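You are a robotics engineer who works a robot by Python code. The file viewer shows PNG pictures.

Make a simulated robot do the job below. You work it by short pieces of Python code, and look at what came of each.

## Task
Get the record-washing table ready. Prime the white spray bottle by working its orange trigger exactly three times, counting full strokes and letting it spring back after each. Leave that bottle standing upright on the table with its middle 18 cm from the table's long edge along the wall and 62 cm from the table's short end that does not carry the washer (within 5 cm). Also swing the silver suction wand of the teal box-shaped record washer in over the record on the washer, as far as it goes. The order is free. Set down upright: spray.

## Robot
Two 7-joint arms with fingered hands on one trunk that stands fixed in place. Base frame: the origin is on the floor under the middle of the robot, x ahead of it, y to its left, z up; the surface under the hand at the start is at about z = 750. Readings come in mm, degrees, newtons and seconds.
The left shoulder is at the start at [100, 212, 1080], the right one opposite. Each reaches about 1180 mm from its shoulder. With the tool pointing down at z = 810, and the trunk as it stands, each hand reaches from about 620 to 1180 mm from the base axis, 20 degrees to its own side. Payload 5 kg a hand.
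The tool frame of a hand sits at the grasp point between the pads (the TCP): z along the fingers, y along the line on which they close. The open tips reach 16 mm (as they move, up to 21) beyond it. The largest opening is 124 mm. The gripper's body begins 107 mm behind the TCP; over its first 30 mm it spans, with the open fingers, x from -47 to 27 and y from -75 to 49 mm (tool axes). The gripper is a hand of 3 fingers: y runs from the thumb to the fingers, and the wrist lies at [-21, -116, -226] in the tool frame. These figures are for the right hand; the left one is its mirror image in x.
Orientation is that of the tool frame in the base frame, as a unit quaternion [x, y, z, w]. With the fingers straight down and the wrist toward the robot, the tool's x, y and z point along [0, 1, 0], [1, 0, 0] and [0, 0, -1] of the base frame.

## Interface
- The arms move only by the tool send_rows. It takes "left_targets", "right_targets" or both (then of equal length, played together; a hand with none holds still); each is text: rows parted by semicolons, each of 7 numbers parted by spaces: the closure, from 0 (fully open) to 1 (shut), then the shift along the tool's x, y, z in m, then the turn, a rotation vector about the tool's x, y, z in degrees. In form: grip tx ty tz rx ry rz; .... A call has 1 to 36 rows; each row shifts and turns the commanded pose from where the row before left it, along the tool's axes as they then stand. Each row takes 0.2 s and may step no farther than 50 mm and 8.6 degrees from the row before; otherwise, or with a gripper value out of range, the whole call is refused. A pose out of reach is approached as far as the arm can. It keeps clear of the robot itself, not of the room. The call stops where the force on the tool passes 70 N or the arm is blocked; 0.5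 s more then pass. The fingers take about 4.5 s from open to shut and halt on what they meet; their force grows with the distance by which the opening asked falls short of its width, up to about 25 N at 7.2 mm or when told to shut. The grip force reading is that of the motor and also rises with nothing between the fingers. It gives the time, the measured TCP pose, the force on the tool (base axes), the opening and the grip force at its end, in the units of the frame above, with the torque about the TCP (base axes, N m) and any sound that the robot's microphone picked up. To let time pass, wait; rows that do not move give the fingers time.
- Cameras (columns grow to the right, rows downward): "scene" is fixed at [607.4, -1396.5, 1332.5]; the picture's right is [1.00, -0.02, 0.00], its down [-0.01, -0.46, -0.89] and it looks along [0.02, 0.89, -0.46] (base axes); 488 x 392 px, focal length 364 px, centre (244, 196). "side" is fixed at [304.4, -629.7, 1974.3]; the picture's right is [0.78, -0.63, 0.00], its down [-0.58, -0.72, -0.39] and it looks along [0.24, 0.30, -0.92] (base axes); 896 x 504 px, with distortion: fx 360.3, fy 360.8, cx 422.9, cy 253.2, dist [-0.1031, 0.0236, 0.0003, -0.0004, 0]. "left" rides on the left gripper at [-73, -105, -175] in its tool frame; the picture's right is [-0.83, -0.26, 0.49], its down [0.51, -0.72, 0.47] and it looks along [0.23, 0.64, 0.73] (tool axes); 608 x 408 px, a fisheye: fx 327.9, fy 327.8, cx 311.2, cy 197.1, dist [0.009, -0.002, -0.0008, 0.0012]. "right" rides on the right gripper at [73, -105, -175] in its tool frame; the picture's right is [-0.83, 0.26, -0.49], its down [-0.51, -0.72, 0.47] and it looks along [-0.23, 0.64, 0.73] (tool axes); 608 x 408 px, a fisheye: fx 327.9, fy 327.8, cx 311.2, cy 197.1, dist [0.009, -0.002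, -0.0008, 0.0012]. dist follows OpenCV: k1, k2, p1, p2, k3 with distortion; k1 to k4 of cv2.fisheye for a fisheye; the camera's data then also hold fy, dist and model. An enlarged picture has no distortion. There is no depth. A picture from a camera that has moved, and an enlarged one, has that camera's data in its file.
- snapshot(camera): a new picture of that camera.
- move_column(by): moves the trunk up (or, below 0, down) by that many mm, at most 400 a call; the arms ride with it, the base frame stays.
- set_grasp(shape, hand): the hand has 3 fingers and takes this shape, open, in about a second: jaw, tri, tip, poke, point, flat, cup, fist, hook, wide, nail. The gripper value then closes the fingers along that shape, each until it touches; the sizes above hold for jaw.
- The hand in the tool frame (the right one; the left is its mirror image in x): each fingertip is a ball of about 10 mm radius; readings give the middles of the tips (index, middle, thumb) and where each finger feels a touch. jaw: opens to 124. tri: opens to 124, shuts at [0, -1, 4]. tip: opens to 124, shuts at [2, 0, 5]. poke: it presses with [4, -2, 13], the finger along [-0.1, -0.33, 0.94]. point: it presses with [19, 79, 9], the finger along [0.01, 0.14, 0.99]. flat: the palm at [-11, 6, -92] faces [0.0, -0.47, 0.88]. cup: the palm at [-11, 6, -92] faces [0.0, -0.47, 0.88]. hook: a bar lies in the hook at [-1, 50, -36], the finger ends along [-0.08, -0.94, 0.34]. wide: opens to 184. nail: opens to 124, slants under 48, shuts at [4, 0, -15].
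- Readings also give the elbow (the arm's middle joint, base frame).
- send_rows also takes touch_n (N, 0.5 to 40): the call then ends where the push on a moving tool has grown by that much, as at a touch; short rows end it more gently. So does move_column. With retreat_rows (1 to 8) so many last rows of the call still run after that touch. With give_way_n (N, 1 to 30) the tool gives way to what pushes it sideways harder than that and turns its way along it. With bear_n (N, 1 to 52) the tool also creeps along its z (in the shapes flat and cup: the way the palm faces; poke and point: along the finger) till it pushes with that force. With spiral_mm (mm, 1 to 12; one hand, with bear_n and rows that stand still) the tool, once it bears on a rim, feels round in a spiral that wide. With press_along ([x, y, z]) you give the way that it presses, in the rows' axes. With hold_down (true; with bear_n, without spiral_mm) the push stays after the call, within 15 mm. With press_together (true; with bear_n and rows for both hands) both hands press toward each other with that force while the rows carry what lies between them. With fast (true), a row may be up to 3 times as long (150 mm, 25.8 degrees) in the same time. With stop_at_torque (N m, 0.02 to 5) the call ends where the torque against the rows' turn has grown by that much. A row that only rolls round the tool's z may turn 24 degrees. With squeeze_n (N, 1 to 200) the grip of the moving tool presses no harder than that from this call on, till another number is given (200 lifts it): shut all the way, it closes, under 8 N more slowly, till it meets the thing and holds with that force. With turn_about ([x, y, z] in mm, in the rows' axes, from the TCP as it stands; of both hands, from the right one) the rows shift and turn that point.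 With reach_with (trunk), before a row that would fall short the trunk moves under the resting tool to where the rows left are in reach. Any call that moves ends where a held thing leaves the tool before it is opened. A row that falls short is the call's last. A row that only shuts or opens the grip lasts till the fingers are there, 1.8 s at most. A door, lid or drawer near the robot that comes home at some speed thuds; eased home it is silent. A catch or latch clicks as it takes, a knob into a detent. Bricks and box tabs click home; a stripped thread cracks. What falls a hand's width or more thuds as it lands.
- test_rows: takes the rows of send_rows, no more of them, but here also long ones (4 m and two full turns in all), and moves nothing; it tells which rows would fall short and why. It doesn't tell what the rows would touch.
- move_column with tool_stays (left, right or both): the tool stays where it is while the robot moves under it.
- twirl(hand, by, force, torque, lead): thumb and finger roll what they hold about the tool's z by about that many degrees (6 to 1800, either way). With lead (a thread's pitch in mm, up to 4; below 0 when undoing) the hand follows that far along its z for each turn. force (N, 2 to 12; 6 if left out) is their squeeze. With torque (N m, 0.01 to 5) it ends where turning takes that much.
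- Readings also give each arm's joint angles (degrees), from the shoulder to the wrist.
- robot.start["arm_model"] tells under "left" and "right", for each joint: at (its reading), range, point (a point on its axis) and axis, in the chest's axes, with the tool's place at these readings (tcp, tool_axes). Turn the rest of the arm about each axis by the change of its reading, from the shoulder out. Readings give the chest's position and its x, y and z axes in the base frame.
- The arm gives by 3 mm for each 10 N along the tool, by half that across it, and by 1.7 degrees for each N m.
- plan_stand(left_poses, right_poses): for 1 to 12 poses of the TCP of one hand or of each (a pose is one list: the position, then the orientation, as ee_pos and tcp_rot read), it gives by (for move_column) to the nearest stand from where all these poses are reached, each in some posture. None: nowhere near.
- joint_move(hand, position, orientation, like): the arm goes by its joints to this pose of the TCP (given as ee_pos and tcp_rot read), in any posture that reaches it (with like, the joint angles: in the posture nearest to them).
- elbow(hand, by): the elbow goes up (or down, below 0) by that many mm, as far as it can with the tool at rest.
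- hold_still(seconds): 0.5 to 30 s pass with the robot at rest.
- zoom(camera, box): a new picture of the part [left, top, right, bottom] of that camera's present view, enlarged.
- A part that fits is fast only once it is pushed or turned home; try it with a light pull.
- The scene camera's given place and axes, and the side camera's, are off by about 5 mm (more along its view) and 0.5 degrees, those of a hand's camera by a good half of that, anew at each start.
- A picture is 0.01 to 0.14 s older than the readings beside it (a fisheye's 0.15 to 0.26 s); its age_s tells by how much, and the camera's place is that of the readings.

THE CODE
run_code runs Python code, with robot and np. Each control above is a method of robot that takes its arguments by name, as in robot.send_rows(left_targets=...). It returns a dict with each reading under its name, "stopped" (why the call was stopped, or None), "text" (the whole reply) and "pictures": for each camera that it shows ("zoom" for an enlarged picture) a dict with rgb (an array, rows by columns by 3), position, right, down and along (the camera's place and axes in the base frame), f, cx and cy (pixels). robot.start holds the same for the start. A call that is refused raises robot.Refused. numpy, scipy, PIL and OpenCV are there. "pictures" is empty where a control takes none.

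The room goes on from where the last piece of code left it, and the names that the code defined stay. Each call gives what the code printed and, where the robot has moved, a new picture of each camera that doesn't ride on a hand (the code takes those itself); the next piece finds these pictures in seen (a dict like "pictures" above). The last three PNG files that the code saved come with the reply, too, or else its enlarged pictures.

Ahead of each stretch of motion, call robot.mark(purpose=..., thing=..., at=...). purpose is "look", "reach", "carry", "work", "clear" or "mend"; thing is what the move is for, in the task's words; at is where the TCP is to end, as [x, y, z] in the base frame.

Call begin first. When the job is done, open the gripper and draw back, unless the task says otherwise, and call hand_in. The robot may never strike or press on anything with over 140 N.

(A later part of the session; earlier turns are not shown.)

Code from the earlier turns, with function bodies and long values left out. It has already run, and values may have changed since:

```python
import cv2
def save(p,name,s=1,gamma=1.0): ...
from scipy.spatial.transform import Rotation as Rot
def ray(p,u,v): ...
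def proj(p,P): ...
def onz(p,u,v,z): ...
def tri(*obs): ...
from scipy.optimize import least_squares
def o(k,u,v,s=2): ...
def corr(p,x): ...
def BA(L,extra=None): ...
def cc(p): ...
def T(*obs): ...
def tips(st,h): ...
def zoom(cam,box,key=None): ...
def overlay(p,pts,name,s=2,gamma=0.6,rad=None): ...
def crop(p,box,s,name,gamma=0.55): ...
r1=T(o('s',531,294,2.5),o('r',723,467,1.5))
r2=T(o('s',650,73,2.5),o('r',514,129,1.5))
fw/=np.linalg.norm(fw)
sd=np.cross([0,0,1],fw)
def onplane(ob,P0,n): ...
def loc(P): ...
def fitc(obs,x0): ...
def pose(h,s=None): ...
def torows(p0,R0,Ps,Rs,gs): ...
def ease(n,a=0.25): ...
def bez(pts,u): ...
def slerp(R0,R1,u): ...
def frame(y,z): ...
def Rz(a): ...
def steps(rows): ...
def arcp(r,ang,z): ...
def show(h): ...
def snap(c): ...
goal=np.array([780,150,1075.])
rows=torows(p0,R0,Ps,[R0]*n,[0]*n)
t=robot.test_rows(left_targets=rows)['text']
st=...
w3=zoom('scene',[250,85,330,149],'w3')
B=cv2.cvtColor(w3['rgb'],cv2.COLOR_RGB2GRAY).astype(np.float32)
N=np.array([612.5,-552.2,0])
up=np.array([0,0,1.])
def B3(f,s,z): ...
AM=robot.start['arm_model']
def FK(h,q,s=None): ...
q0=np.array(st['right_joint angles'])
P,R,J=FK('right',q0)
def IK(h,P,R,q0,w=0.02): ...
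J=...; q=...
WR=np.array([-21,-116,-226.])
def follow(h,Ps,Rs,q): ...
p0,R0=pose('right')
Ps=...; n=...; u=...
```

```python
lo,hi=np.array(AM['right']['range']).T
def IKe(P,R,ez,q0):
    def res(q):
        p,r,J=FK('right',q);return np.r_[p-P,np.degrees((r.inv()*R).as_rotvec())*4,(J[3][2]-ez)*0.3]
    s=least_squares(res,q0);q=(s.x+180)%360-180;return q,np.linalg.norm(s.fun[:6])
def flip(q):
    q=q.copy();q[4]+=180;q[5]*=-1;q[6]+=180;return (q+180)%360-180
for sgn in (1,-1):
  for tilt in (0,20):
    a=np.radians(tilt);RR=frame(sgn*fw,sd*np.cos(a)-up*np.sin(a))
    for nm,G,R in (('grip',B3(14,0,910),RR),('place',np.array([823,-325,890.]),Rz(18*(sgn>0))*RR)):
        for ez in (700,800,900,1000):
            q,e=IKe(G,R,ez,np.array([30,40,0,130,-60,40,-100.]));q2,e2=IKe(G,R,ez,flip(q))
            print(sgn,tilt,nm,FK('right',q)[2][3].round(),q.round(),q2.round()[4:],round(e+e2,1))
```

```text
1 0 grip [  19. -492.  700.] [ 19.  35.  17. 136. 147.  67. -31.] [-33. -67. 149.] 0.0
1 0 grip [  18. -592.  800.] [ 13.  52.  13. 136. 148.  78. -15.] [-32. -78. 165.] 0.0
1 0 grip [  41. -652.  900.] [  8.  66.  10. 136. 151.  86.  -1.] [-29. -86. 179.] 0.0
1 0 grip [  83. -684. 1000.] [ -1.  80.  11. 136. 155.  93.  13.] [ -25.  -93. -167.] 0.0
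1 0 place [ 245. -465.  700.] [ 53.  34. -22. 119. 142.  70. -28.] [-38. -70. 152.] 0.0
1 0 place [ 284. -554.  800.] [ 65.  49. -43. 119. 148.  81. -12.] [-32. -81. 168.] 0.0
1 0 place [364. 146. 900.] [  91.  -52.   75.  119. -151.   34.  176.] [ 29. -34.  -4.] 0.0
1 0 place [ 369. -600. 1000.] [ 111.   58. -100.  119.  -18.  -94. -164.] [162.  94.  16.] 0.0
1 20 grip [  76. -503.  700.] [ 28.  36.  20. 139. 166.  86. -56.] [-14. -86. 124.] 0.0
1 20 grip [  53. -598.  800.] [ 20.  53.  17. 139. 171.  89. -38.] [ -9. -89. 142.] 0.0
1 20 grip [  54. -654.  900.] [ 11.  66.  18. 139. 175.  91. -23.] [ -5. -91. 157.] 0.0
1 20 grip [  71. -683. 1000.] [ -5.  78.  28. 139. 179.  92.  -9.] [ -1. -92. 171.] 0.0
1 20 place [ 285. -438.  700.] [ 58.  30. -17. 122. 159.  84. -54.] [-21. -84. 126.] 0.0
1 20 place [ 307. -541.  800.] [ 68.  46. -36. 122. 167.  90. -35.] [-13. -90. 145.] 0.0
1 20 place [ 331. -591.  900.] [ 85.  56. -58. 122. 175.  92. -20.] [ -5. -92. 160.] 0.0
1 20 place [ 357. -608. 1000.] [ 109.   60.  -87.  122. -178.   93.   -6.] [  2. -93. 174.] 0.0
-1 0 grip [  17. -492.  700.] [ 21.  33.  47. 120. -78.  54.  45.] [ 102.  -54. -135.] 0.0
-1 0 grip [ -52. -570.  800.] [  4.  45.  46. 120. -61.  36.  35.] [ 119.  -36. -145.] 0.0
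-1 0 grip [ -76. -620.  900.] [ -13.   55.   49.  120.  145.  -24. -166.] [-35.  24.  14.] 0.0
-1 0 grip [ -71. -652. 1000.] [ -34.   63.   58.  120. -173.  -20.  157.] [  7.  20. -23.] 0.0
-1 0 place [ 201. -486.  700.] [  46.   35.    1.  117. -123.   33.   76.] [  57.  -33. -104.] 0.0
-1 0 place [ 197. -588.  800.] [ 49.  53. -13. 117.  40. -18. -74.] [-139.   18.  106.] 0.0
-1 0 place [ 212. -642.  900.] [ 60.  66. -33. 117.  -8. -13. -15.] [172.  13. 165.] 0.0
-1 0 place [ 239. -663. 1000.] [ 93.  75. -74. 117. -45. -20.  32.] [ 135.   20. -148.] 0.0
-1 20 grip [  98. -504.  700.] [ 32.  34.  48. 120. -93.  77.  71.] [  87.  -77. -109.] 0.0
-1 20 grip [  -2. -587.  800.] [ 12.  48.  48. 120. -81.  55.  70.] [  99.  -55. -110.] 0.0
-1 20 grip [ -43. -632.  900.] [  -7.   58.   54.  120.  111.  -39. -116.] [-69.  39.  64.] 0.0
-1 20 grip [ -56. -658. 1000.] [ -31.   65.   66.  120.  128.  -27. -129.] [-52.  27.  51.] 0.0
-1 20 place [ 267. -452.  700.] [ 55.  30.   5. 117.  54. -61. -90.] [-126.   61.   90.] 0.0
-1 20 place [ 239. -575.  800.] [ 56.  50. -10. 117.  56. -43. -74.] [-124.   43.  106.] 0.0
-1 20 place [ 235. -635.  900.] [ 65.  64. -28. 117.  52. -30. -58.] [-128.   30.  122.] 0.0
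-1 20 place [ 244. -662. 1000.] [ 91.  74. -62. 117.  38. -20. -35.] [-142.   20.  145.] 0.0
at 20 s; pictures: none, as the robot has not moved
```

```python
TG=np.array([823,-325.5,0])
def primeR(f_,tilt,roll):
    s_=np.cross(up,f_);r=np.radians(roll);a=np.radians(tilt)
    y=f_*np.cos(r)-up*np.sin(r);u_=f_*np.sin(r)+up*np.cos(r)
    return frame(y,s_*np.cos(a)-u_*np.sin(a))
Rtop=frame(sd,-up)
p0,R0=pose('right')
for yaw in (-10,0,15):
  f_=Rz(yaw).apply(fw)
  for tilt,roll in ((20,25),(30,25),(40,25)):
    RP=primeR(f_,tilt,roll);G=TG+5*f_+933*up
    Ps=[B3(0,0,1030),B3(0,0,966),np.array([640,-375,1000.]),TG+966*up,TG+1020*up,G-RP.apply([0,0,60]),G]
    Rs=[Rtop,Rtop,Rtop,Rz(yaw)*Rtop,Rz(yaw)*Rtop,RP,RP]
    t=robot.test_rows(right_targets=torows(p0,R0,Ps,Rs,[0]*7))['text'].split('\n')[0]
    qs=[IKe(G,RP,ez,np.array([80,55,-50,120,-160,90,-40.]))[0].round() for ez in (900,1050)]
    print(yaw,tilt,roll,(G+RP.apply(WR)).round(),qs[0],qs[1],t[:140])
```

```text
-10 20 25 [ 646. -175. 1034.] [  93.   45.  -54.  116. -172.  118.    3.] [ 121.   51.  -89.  116. -151.  111.   25.] every row is in reach
-10 30 25 [ 653. -195. 1068.] [  93.   45.  -49.  115. -164.  119.   -4.] [ 120.   53.  -84.  115. -143.  109.   17.] every row is in reach
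-10 40 25 [ 666. -215. 1099.] [  93.   44.  -44.  113. -156.  120.  -11.] [ 120.   54.  -79.  113. -135.  108.    8.] every row is in reach
0 20 25 [ 622. -208. 1034.] [  90.   49.  -51.  120. -170.  109.   -2.] [ 120.   56.  -89.  120. -154.  102.   19.] every row is in reach
0 30 25 [ 632. -226. 1068.] [  90.   49.  -46.  118. -161.  110.  -10.] [ 120.   57.  -83.  118. -145.  100.    9.] every row is in reach
0 40 25 [ 649. -244. 1099.] [  90.   47.  -41.  116. -153.  112.  -19.] [ 119.   58.  -78.  116. -136.  100.   -0.] every row is in reach
15 20 25 [ 599. -264. 1034.] [  84.   55.  -44.  123. -164.   92.  -10.] [ 119.   64.  -87.  123. -155.   85.    9.] every row is in reach
15 30 25 [ 613. -279. 1068.] [  84.   54.  -39.  121. -155.   95.  -21.] [ 118.   64.  -82.  121. -144.   85.   -3.] every row is in reach
15 40 25 [ 634. -292. 1099.] [  86.   52.  -36.  117. -147.  100.  -31.] [ 117.   63.  -77.  117. -134.   86.  -14.] every row is in reach
at 20 s; pictures: scene, side
```

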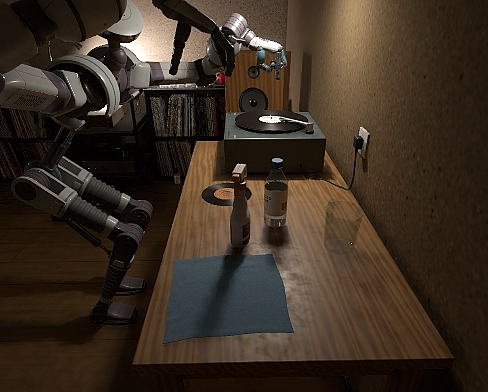

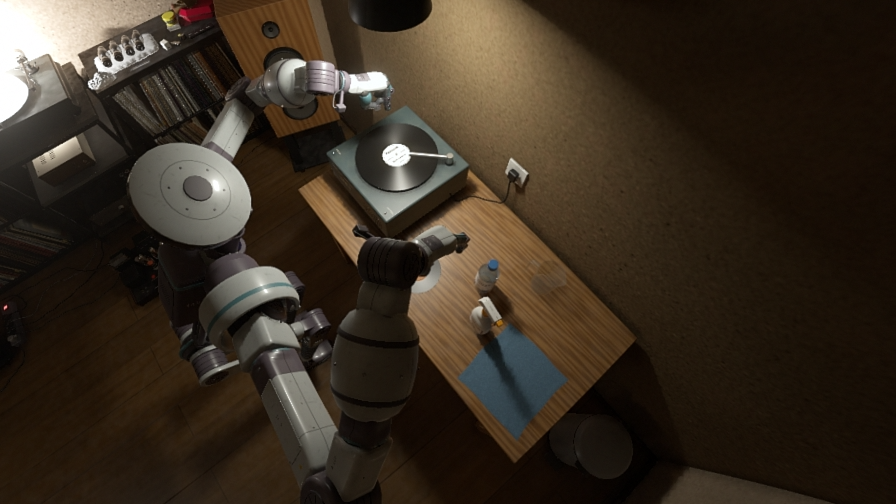

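```python
p0,R0=pose('right')
goal=B3(1,0,967)
n=16;u=ease(n)
Ps=bez([p0,B3(-30,-10,1130),goal+[0,0,110],goal+[0,0,60],goal],u)
rows=torows(p0,R0,Ps,slerp(R0,Rtop,u/0.7),np.minimum(1,u/0.8)*0.55)
t=robot.test_rows(right_targets=rows)['text'];print(t,steps(rows))
if t.startswith('every'):
    robot.mark(purpose='reach',thing='white spray bottle',at=goal.tolist())
    st=robot.send_rows(right_targets=rows);show('right')
    overlay(zoom('scene',[205,145,281,206]),tips(st,'right'),'o',rad=10)
    H1=snap('right');overlay(H1,np.vstack([tips(st,'right'),r1[0],r2[0]]),'r')
```

```text
every row is in reach
right fingertips at the last pose, as now bent (base frame): [[685.0, -558.0, 963.0], [681.0, -582.0, 962.0], [543.0, -539.0, 965.0]] (16, np.float64(23.463169010174223), np.float64(1.223))
t 23.4 stopped None
   right_ee_pos: [612.2, -552.8, 968.2]
   right_tcp_rot: [0.773, 0.635, 0.001, -0.002]
   right_force: [0.0, -0.1, 0.8]
   right_moment: [0.0, 0.02, -0.01]
   right_opening: 55.1
   right_grip_force: 0.2
   right_shape: jaw
   right_fingertips: [[7.7, 37.5, 5.0], [-15.5, 37.3, 4.8], [-0.5, -39.2, 3.1]]
   right_joint angles: [44.9, 69.2, 22.6, 118.5, -115.6, 94.9, -152.3]
   right_elbow: [155.8, -663.0, 932.7]
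   right joints allow a turn about the tool's z of: [50.0, -20.0]
   trunk travel left (down, up): [-269.0, 294.0]
   chest position: [83.8, -1.7, 1093.1]
   tips [[650.5, -552.5, 963.2], [645.8, -575.2, 963.3], [573.6, -545.7, 965.2]]
at 23 s; pictures: scene, side, o.png, r.png
```

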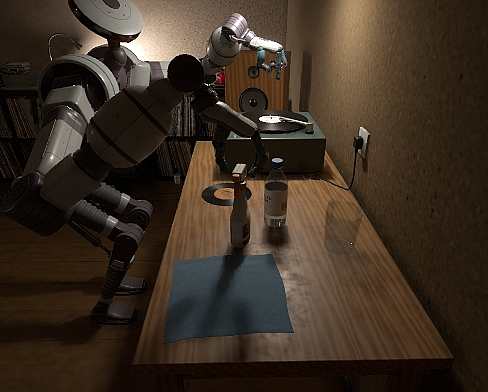

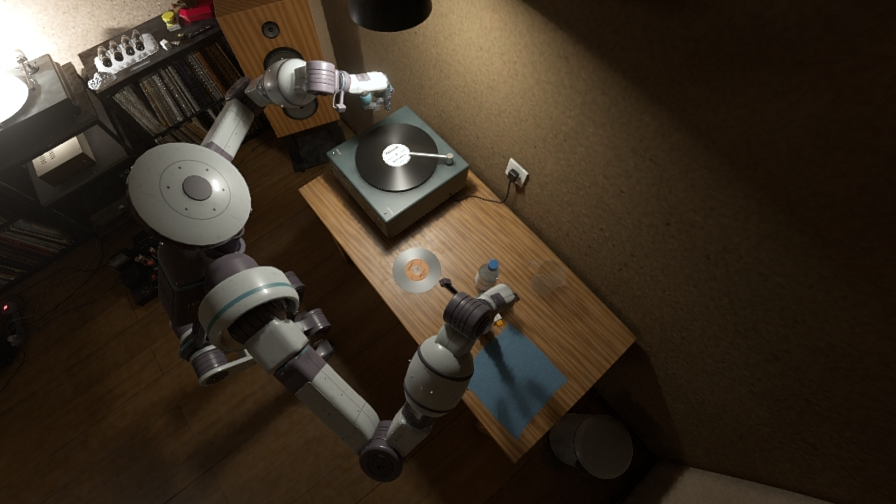

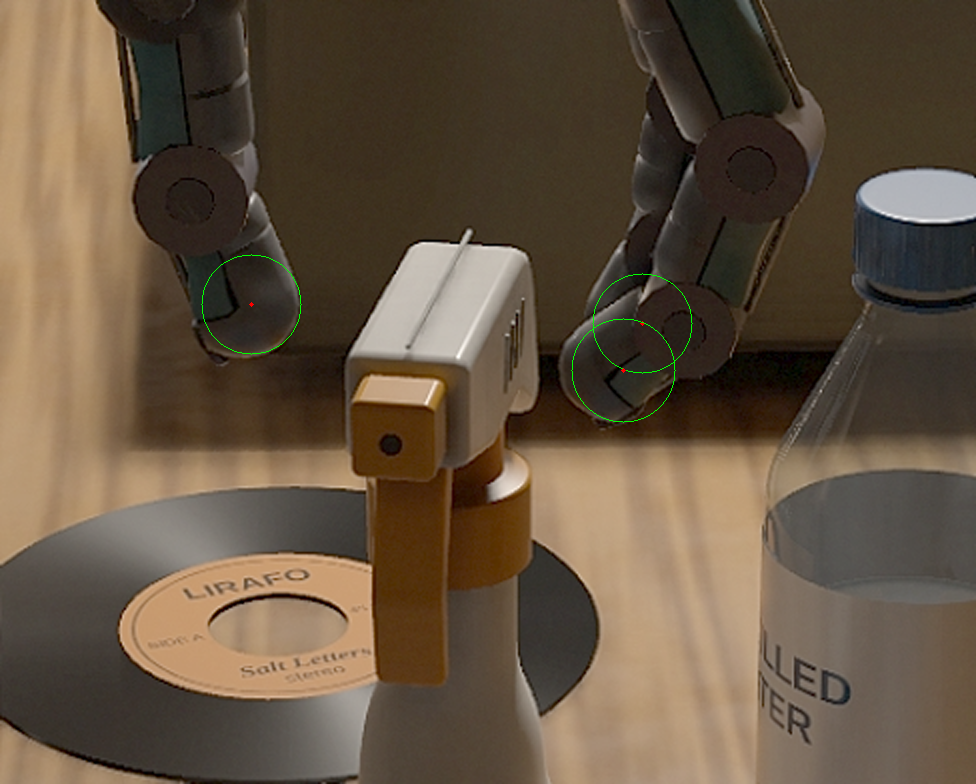

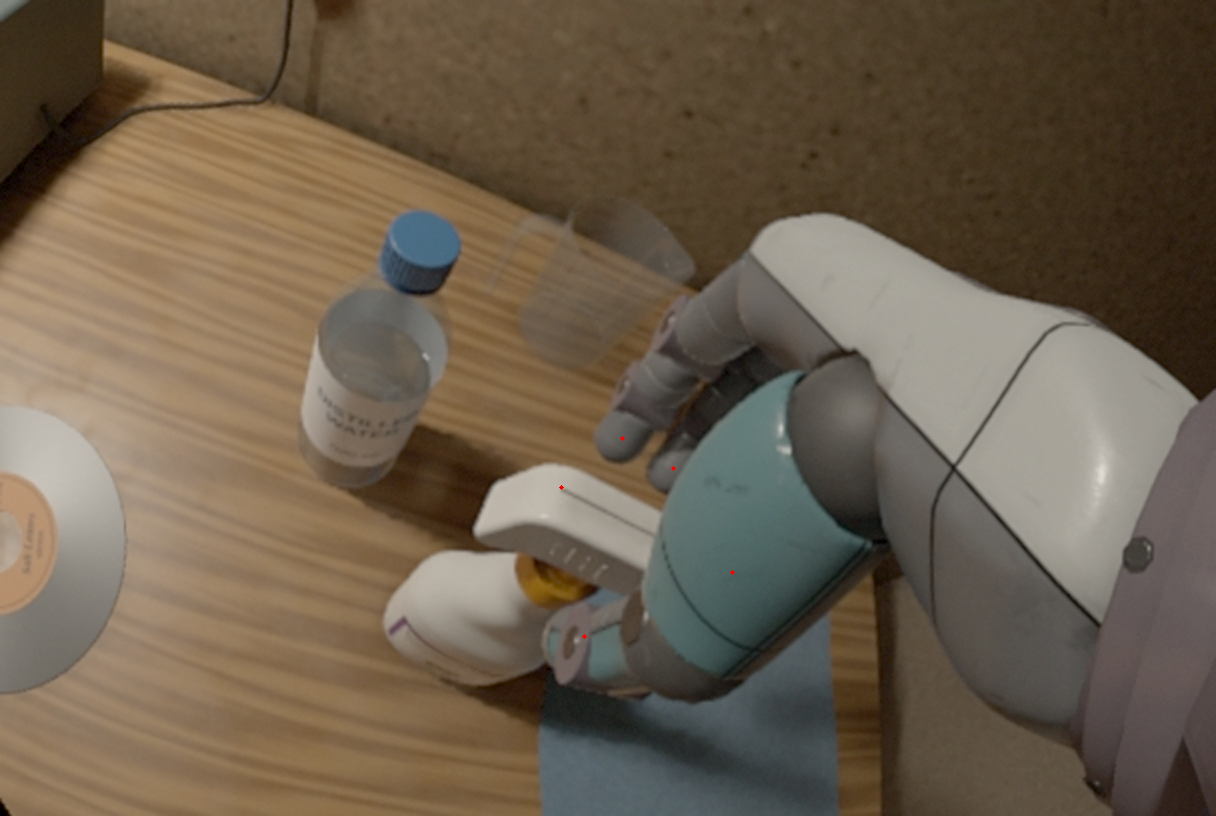

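```python
p=zoom('right',[215,205,335,325],'h1');save(p,'o',1.5,0.8)
pc=goal.copy();goal=B3(1,0.5,964)
robot.mark(purpose='reach',thing='white spray bottle',at=goal.tolist())
st=robot.send_rows(right_targets=torows(pc,Rtop,[(pc+goal)/2,goal,goal,goal,goal],[Rtop]*5,[0.6,0.65,1,1,1]));show('right')
overlay(zoom('scene',[205,145,281,206]),tips(st,'right'),'p',rad=10)
H2=snap('right');overlay(H2,np.vstack([tips(st,'right'),r1[0],r2[0]]),'r')
stg=st
```

```text
t 25.8 stopped None
   right_ee_pos: [613.3, -552.0, 963.5]
   right_tcp_rot: [0.773, 0.635, 0.001, -0.001]
   right_force: [1.2, 0.2, -0.7]
   right_mean force: [0.31, -0.31, -0.21]
   right_moment: [0.03, -0.03, 0.03]
   right_opening: 19.1
   right_grip_force: 24.8
   right_shape: jaw
   right_fingertips: [[8.4, 18.0, 4.5], [-15.4, 18.9, 3.8], [0.4, -20.0, 2.9]]
   right_touch: [[7.2, 12.1, 4.9], [-15.9, 11.3, 4.2], [0.1, -11.8, 2.7]]
   right_joint angles: [44.6, 69.0, 22.6, 118.5, -115.9, 94.7, -152.4]
   right_elbow: [154.6, -664.3, 925.5]
   right joints allow a turn about the tool's z of: [50.0, -20.0]
   trunk travel left (down, up): [-269.0, 294.0]
   chest position: [83.9, -1.6, 1093.1]
   tips [[632.6, -547.2, 959.0], [628.9, -570.8, 959.7], [593.8, -547.7, 960.6]]
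at 26 s; pictures: scene, side, o.png, p.png, r.png
```

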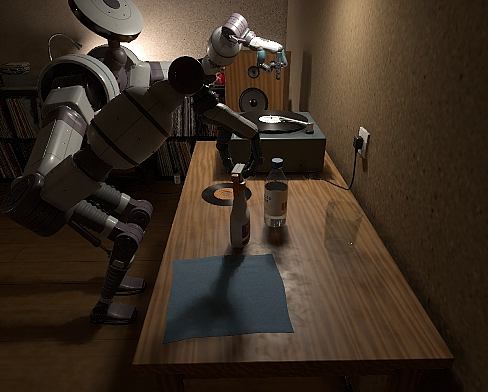

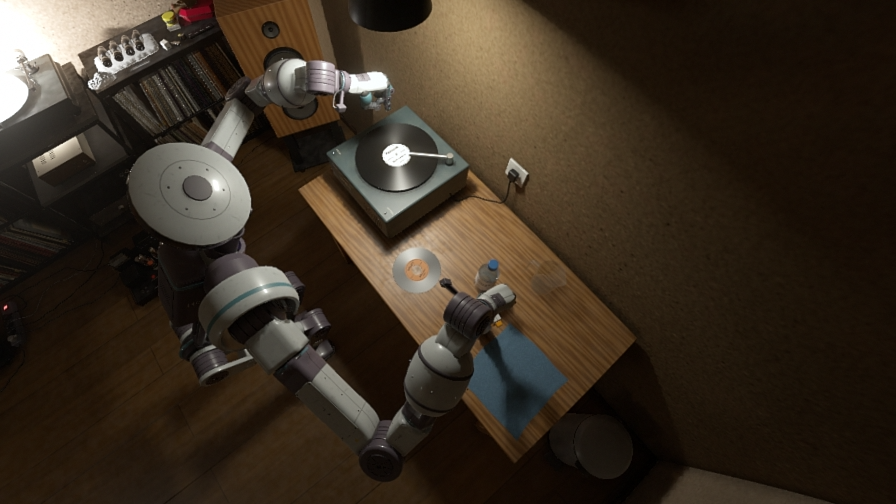

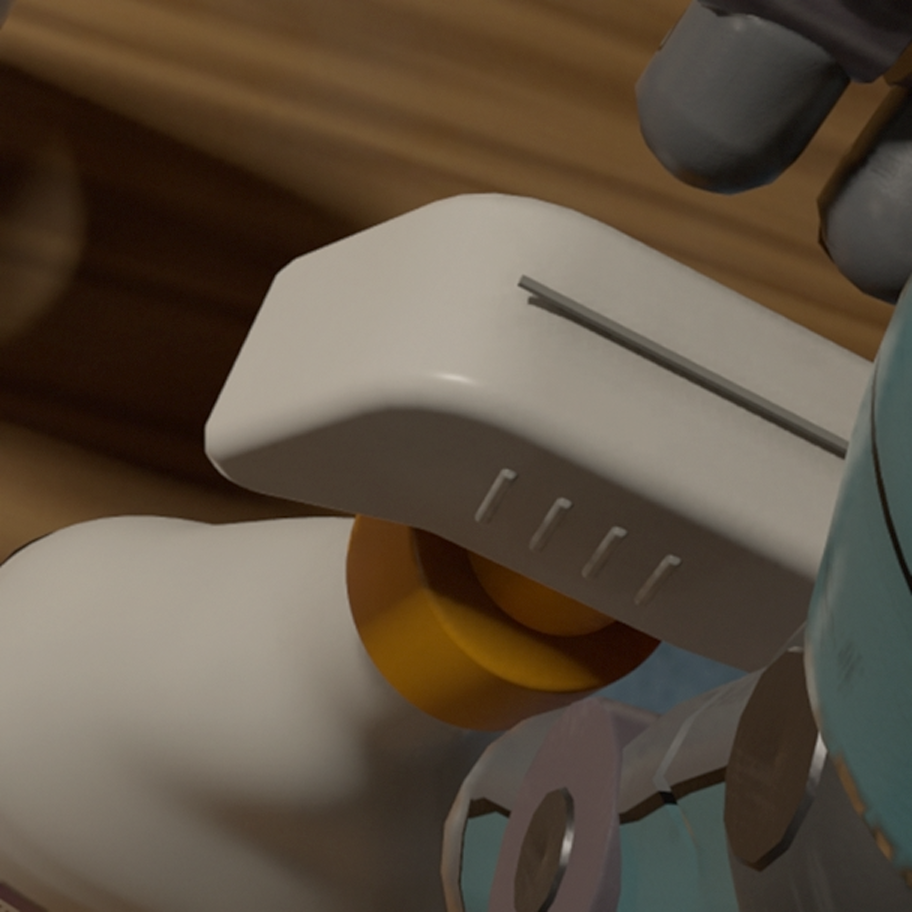

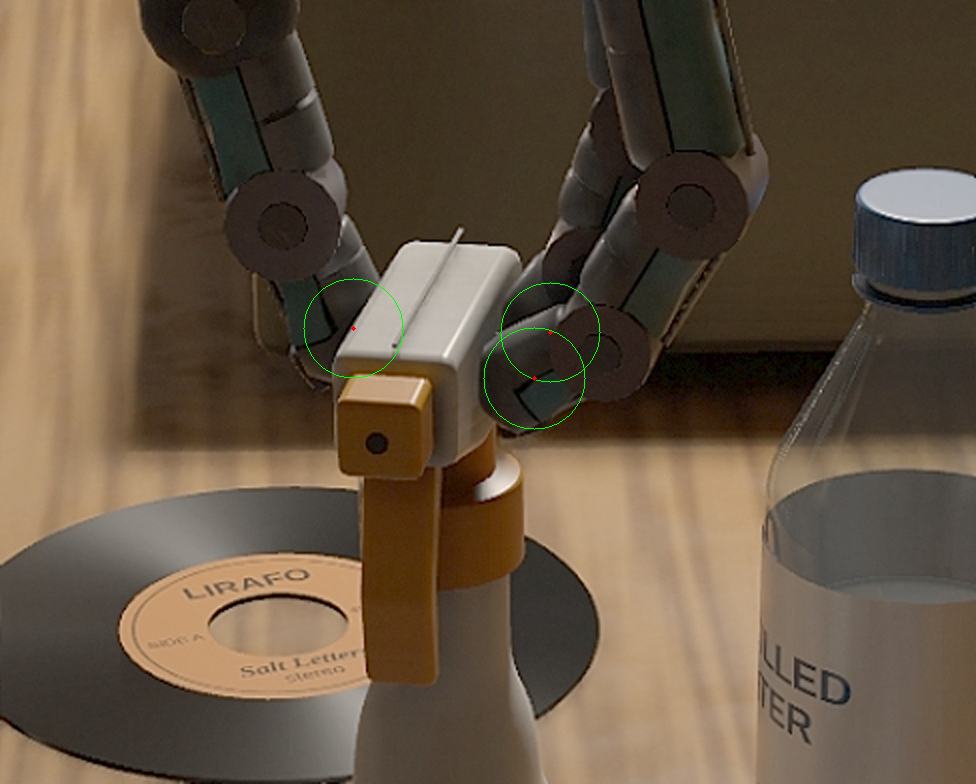

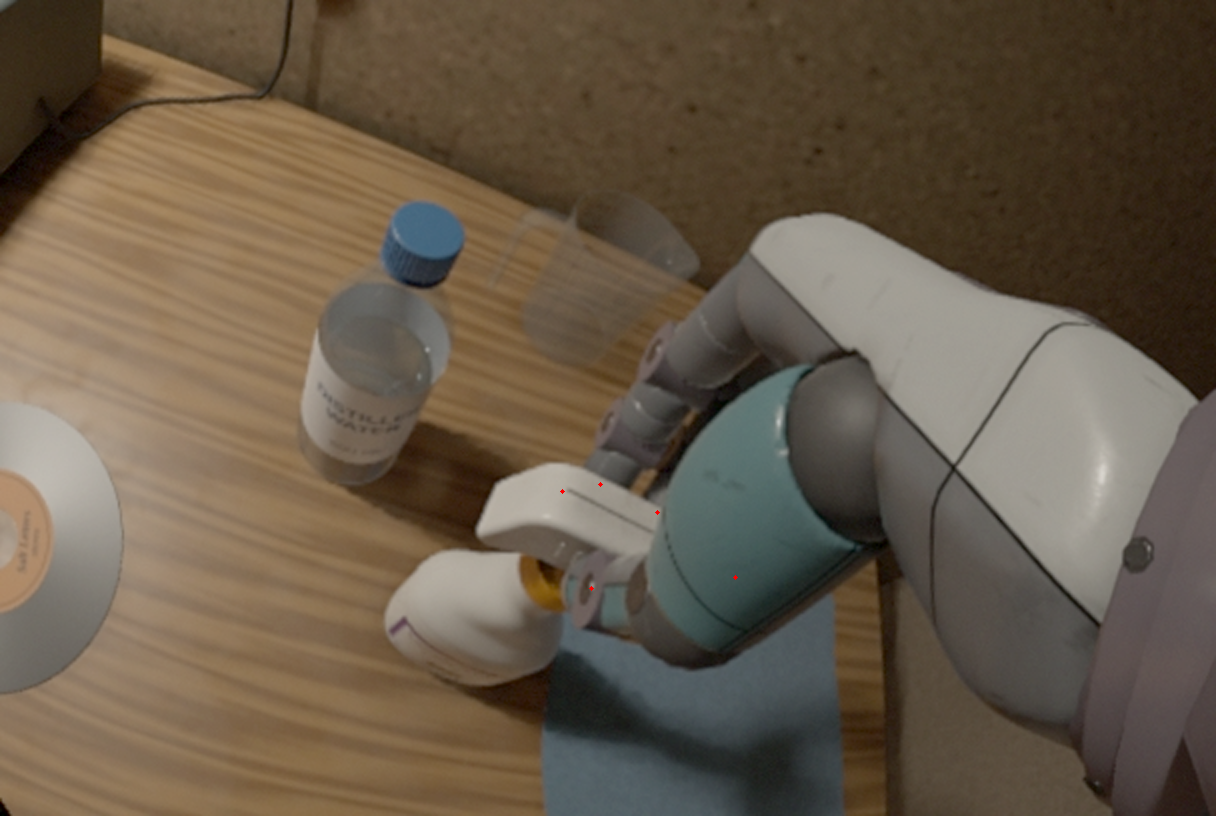

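```python
pc=goal.copy()
YAW=6
Rpl=Rz(YAW)*Rtop
goal=np.array([823.5,-326,972.])
n=30;u=ease(n,0.3)
Ps=bez([pc,pc+[0,0,45],[605,-520,1010],[585,-370,1000],[680,-310,1000],[810,-326,1010],goal+[0,0,30],goal],u)
print(np.c_[Ps,np.linalg.norm(Ps[:,:2]-[718,-458],axis=1)][::2])
rows=torows(pc,Rtop,Ps,slerp(Rtop,Rpl,(u-.1)/0.8),[1]*n)
t=robot.test_rows(right_targets=rows)['text'];print(t,steps(rows))
if t.startswith('every') and np.linalg.norm(Ps[:,:2]-[718,-458],axis=1).min()>95:
    robot.mark(purpose='carry',thing='white spray bottle',at=[823.5,-326,963.5])
    st=robot.send_rows(right_targets=rows);show('right')
    overlay(zoom('scene',[250,115,380,219]),np.vstack([tips(st,'right'),TG+750*up,TG+913*up]),'o')
    H3=snap('right');overlay(H3,np.vstack([tips(st,'right')]),'r')
```

```text
[[ 612.8 -553.2  967.4  141.9]
 [ 612.3 -550.4  979.5  140.4]
 [ 610.6 -536.1  992.5  132.7]
 [ 610.6 -509.8  999.4  119.3]
 [ 614.9 -477.1 1002.4  104.9]
 [ 624.3 -445.1 1003.4   94.5]
 [ 639.1 -415.2 1003.5   89.7]
 [ 659.1 -388.6 1003.4   91. ]
 [ 683.8 -366.2 1003.3   98. ]
 [ 712.3 -348.7 1002.9  109.5]
 [ 743.2 -336.2 1002.2  124.3]
 [ 775.4 -328.7 1000.4  141.5]
 [ 802.1 -325.9  996.1  156.6]
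 [ 819.4 -325.8  987.   166.6]
 [ 823.4 -326.   975.4  168.9]]
every row is in reach
right fingertips at the last pose, as now bent (base frame): [[843.0, -319.0, 967.0], [842.0, -343.0, 968.0], [805.0, -324.0, 969.0]] (30, np.float64(16.70155381992945), np.float64(0.319))
at 26 s; pictures: scene, side
```

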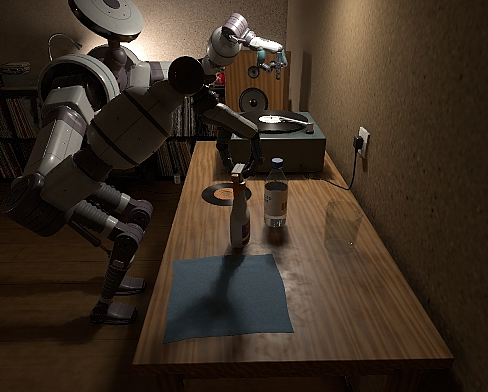

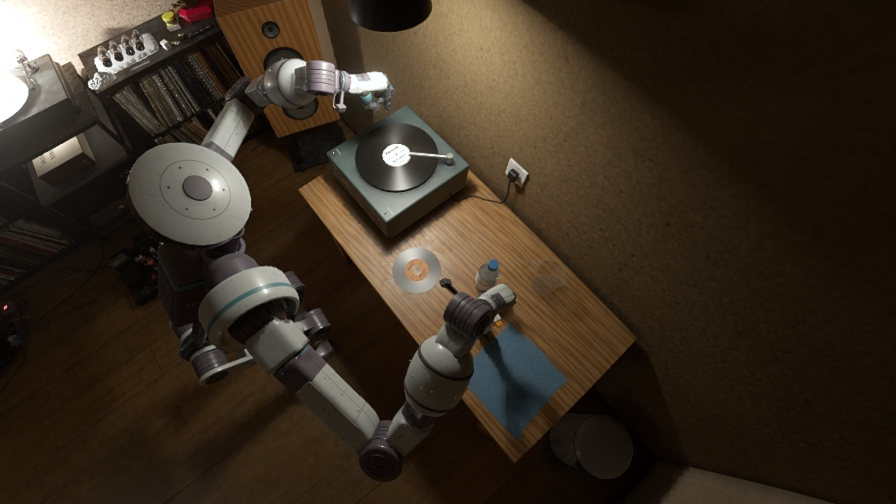

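```python
Ps=bez([pc,pc+[0,0,45],[600,-510,1010],[550,-340,1000],[660,-285,1000],[810,-324,1010],goal+[0,0,30],goal],u)
dm=np.linalg.norm(Ps[:,:2]-[718,-458],axis=1).min();print(dm)
rows=torows(pc,Rtop,Ps,slerp(Rtop,Rpl,(u-.1)/0.8),[1]*n)
t=robot.test_rows(right_targets=rows)['text'];print(t,steps(rows))
if t.startswith('every') and dm>100:
    robot.mark(purpose='carry',thing='white spray bottle',at=[823.5,-326,963.5])
    st=robot.send_rows(right_targets=rows);show('right')
    overlay(zoom('scene',[250,115,380,219],'c1'),np.vstack([tips(st,'right'),TG+750*up,TG+913*up]),'o')
    H3=snap('right');overlay(H3,np.vstack([tips(st,'right')]),'r')
```

```text
110.92602523147397
every row is in reach
right fingertips at the last pose, as now bent (base frame): [[843.0, -319.0, 967.0], [842.0, -343.0, 968.0], [804.0, -324.0, 969.0]] (30, np.float64(17.807779198990534), np.float64(0.319))
t 32.4 stopped None
   right_ee_pos: [824.7, -325.7, 970.7]
   right_tcp_rot: [0.741, 0.672, 0.001, -0.001]
   right_force: [-0.5, 0.6, -5.0]
   right_moment: [-0.01, 0.0, -0.04]
   right_opening: 18.6
   right_grip_force: 24.8
   right_shape: jaw
   right_fingertips: [[8.4, 18.0, 4.5], [-15.9, 18.0, 4.9], [-1.3, -19.9, 2.3]]
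   right_touch: [[6.7, 10.8, 5.1], [-16.3, 11.7, 5.0], [-1.3, -12.1, 3.5]]
   right_joint angles: [99.8, 49.1, -37.5, 102.9, -128.5, 96.0, -141.8]
   right_elbow: [406.3, -560.5, 960.1]
   right joints allow a turn about the tool's z of: [290.0, -30.0]
   trunk travel left (down, up): [-269.0, 294.0]
   chest position: [84.2, -1.8, 1093.3]
   tips [[843.4, -319.1, 966.2], [841.1, -343.3, 965.8], [804.8, -325.0, 968.4]]
at 32 s; pictures: scene, side, o.png, r.png
```

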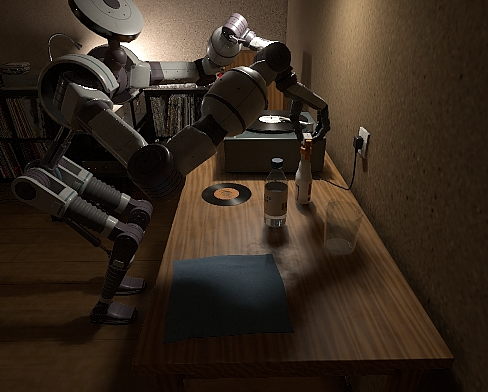

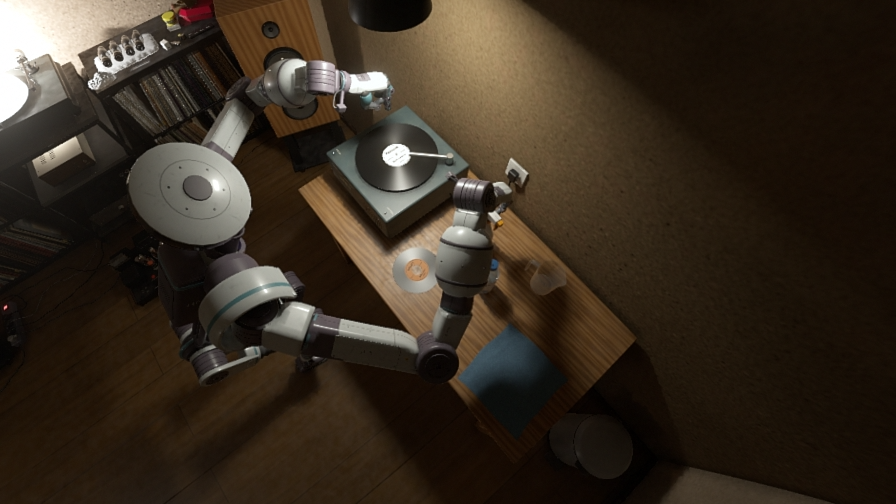

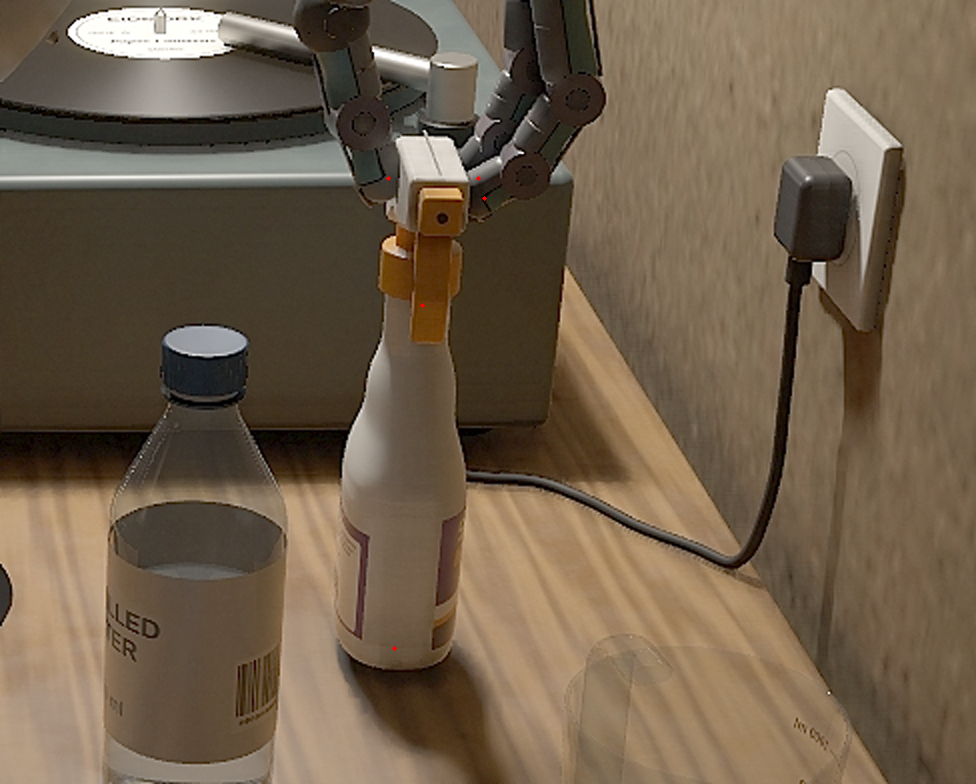

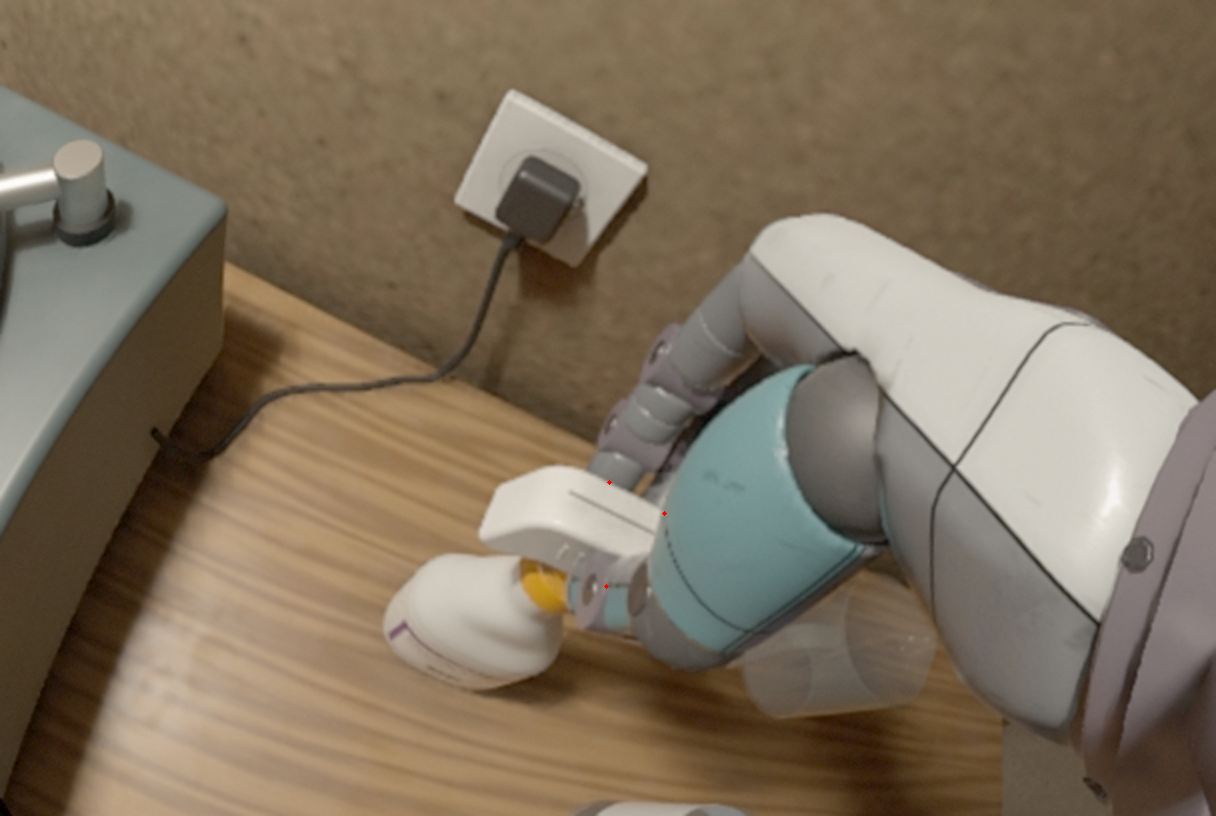

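```python
pc=goal.copy()
zs=[970,968,966.5,965.5,964.7,964,963.3,962.6,962,961.4,960.8]
robot.mark(purpose='carry',thing='white spray bottle',at=[823.5,-326,963.5])
st=robot.send_rows(right_targets=torows(pc,Rpl,[np.r_[pc[:2],z] for z in zs],[Rpl]*len(zs),[1]*len(zs)),touch_n=4);show('right')
overlay(zoom('scene',[250,115,380,219],'c1'),np.vstack([tips(st,'right'),TG+750*up,TG+913*up]),'o')
# rear profile of the head from the earlier close picture
for uv in [(207,440),(222,474),(300,432),(380,409),(440,410),(520,437),(412,528),(750,668)]:
    P=onplane(o('h1',*uv,1.5),N-11.5*sd,sd);print(uv,((P-N)@fw).round(1),P[2].round(1))
for obs in ([o('h1',207,440,1.5),o('r',387,150,1.5)],[o('h1',522,282,1.5),o('r',514,129,1.5),o('s',650,73,2.5)],[o('h1',285,266,1.5),o('r',482,88,1.5),o('s',781,360,2.5)]):
    P,e=T(*obs);print(((P-N)@fw).round(1),((P-N)@sd).round(1),P[2].round(1),e)
```

```text
t 34.9 stopped stopped in row 10 (right hand): the force on the tool changed by as much as was asked; the commanded pose now lies on the row's line, as far along as the tool got
   right_ee_pos: [823.7, -325.7, 964.9]
   right_tcp_rot: [0.741, 0.672, 0.0, -0.002]
   right_force: [-0.1, 0.0, -4.1]
   right_moment: [0.01, -0.01, 0.01]
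   right_opening: 18.6
   right_grip_force: 24.8
   right_shape: jaw
   right_fingertips: [[8.4, 18.0, 4.5], [-15.9, 18.0, 4.9], [-1.3, -19.9, 2.3]]
   right_touch: [[8.0, 10.4, 5.0], [-16.0, 12.3, 4.9], [-0.9, -13.2, 3.2]]
   right_joint angles: [99.1, 49.3, -37.8, 103.0, -128.7, 95.3, -141.6]
   right_elbow: [407.2, -561.1, 956.8]
   right joints allow a turn about the tool's z of: [290.0, -30.0]
   trunk travel left (down, up): [-270.0, 293.0]
   chest position: [84.1, -1.7, 1093.3]
   stopped in row 10 (right hand): the force on the tool changed by as much as was asked; the commanded pose now lies on the row's line, as far along as the tool got
   tips [[842.4, -319.1, 960.4], [840.1, -343.3, 959.9], [803.8, -325.0, 962.7]]
(207, 440) -38.0 937.0
(222, 474) -34.3 931.5
(300, 432) -32.0 947.9
(380, 409) -28.4 959.6
(440, 410) -24.4 964.8
(520, 437) -17.3 967.4
(412, 528) -16.4 940.4
(750, 668) 19.6 947.4
-37.8 -11.5 936.4 [0.2, 0.2]
-24.2 -0.2 973.1 [0.7, 0.4, 0.3]
-39.0 10.7 934.4 [1.1, 1.2, 0.9]
at 35 s; pictures: scene, side, o.png
```

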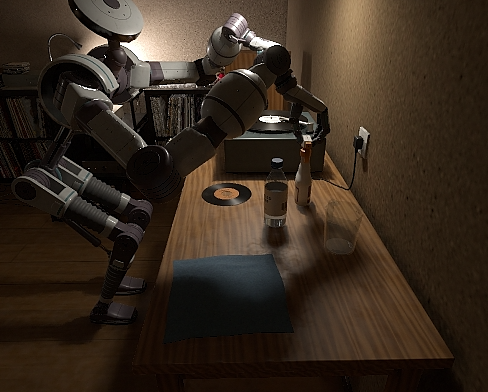

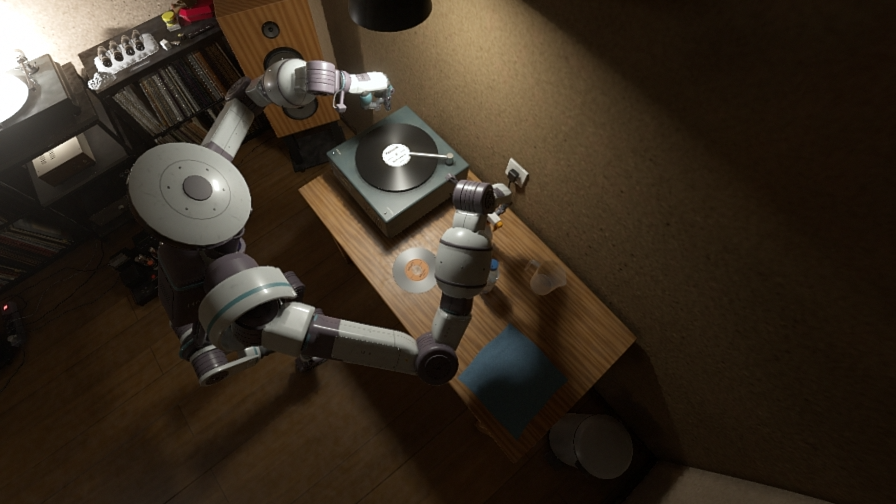

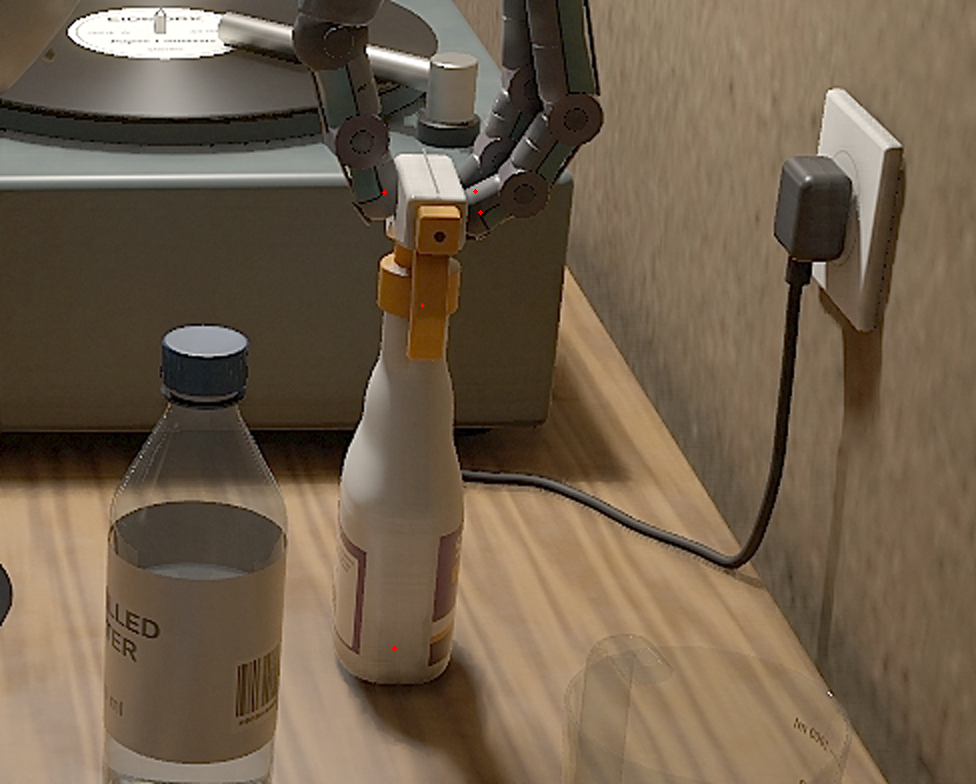

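```python
N2=np.array([823.3,-325.5,0]);f2=Rz(YAW).apply(fw);s2=np.cross(up,f2)
def B2(f,s,z): return N2+f*f2+s*s2+z*up
def loc2(P): return np.array([(P-N2)@f2,(P-N2)@s2,P[...,2]]).T
def cloud():
    pts=[]
    for f in np.arange(-38,60,4):
        top=976 if f>-22 else 937+(f+38)*2.3;bot=932 if f<-20 else 940+(f+16)*0.25
        for s in (-12,0,12):
            for z in np.linspace(bot,top,6): pts.append(B2(f,s*(0.72 if f>44 else 1),z))
    for z in np.arange(905,958,4):
        for s in(-7.5,7.5):
            for f in (39,45): pts.append(B2(f,s,z))
    for z in np.arange(750,932,6):
        a=np.interp(z,[750,825,885,912,913,931],[43,43,13.5,13.5,16.6,16.6]);b=np.interp(z,[750,825,885,912,913,931],[27,27,13.5,13.5,16.6,16.6])
        for t in np.arange(0,6.28,.4): pts.append(B2(a*np.cos(t),b*np.sin(t),z))
    w=[]
    for z in np.arange(750,955,5):
        r=np.interp(z,[750,880,930,955],[34,34,17,17])
        for t in np.arange(0,6.28,.4): w.append([719+r*np.cos(t),-458+r*np.sin(t),z])
    return np.array(pts),np.array(w)
def handsph(g):
    h=10+62*(1-g);k=np.interp(h,[10,38,72],[42,60,80])
    segs=[((20,50,-100),(14,k-6,-42),12,12),((14,k-6,-42),(9,h,4),12,11),((-10,52,-100),(-14,k,-42),12,12),((-14,k,-42),(-16,h,5),12,11),((0,-25,-125),(0,-52,-62),22,17),((0,-52,-62),(0,-h,3),15,11),((-10,-60,-160),(-5,35,-110),36,28),((-21,-116,-226),(-15,-70,-165),55,40),((73,-105,-175),(73,-110,-190),22,22)]
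    return np.array([np.r_[np.array(a)*(1-t)+np.array(b)*t,ra*(1-t)+rb*t] for a,b,ra,rb in segs for t in np.linspace(0,1,7)])
def clear(P,R,g,cl):
    s=handsph(g);W=P+R.apply(s[:,:3])
    return [round(float((np.linalg.norm(W[:,None]-c[None],axis=2)-s[:,3:]).min()),1) for c in cl]
cl=cloud()
RP=primeR(f2,22,22.7);G=B2(5.7,0,934)-RP.apply([2,0,4]);Gp=G-RP.apply([0,0,55])
print(G,Gp,clear(G,RP,0.15,cl))
p0,R0=pose('right')
n=22;u=ease(n,0.3)
Ps=bez([p0-[0,0,1],p0+[0,0,70],B2(0,-40,1040),Gp-RP.apply([0,0,50])+[0,0,20],Gp],u)
ur=ease(n-3,0.25);Rs=slerp(R0,RP,np.r_[0,0,0,ur]);gs=np.interp(np.arange(n),[0,14],[0.62,0])
for P,R,g in zip(Ps,Rs,gs): print(P,clear(P,R,g,cl),(P+R.apply(WR)).round())
Pa=[p0-[0,0,1]]*4+list(Ps);Ra=[R0]*4+list(Rs);ga=[0.86,0.8,0.74,0.68]+list(gs)
rows=torows(p0,R0,Pa,Ra,ga);print(steps(rows))
print(robot.test_rows(right_targets=rows+'; 0 0 0 0.055 0 0 0; 0 0 -0.01 0 0 -2 5')['text'])
```

```text
[ 818.4 -330.6  933.7] [ 766.8 -333.9  952.7] [5.3, 38.6]
[ 823.7 -325.7  966.1] [10.3, 125.6] [ 707. -336. 1192.]
[ 823.6 -325.7  969.6] [13.2, 125.2] [ 707. -336. 1196.]
[ 823.3 -325.7  974.7] [16.0, 124.9] [ 706. -336. 1201.]
[ 822.6 -325.6  981.1] [17.7, 125.9] [ 703. -337. 1206.]
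[ 821.2 -325.5  988.9] [19.4, 128.3] [ 696. -339. 1210.]
[ 818.5 -325.5  997.9] [21.9, 132.4] [ 684. -341. 1214.]
[ 814.1 -325.4 1006.3] [24.5, 137.8] [ 669. -342. 1215.]
[ 807.6 -325.5 1013.2] [26.2, 143.7] [ 651. -342. 1214.]
[ 799.1 -325.8 1017.5] [26.5, 137.7] [ 631. -340. 1209.]
[ 789.7 -326.5 1018.4] [25.5, 126.3] [ 611. -337. 1200.]
[ 780.5 -327.4 1016.5] [22.2, 113.2] [ 593. -332. 1189.]
[ 771.9 -328.5 1012.4] [16.5, 98.5] [ 576. -326. 1175.]
[ 764.4 -329.6 1006.7] [14.5, 82.1] [ 561. -319. 1160.]
[ 758.2 -330.9  999.6] [18.7, 64.6] [ 549. -310. 1144.]
[ 753.7 -332.1  991.3] [18.2, 46.7] [ 540. -300. 1127.]
[ 751.6 -333.1  982.1] [23.2, 30.4] [ 535. -289. 1110.]
[ 752.5 -333.9  972.9] [29.6, 17.1] [ 535. -277. 1094.]
[ 755.5 -334.2  965.5] [33.6, 11.7] [ 539. -264. 1080.]
[ 759.1 -334.2  960.2] [37.3, 15.5] [ 545. -252. 1070.]
[ 762.5 -334.1  956.5] [40.1, 19.1] [ 550. -242. 1064.]
[ 765.2 -334.   954. ] [42.1, 19.3] [ 555. -236. 1060.]
[ 766.8 -333.9  952.7] [40.2, 20.1] [ 558. -232. 1058.]
(26, np.float64(9.520614475967399), np.float64(7.716057348153914))
every row is in reach
right fingertips at the last pose, as now bent (base frame): [[825.0, -341.0, 933.0], [817.0, -330.0, 913.0], [824.0, -303.0, 944.0]]
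at 35 s; pictures: scene, side
```

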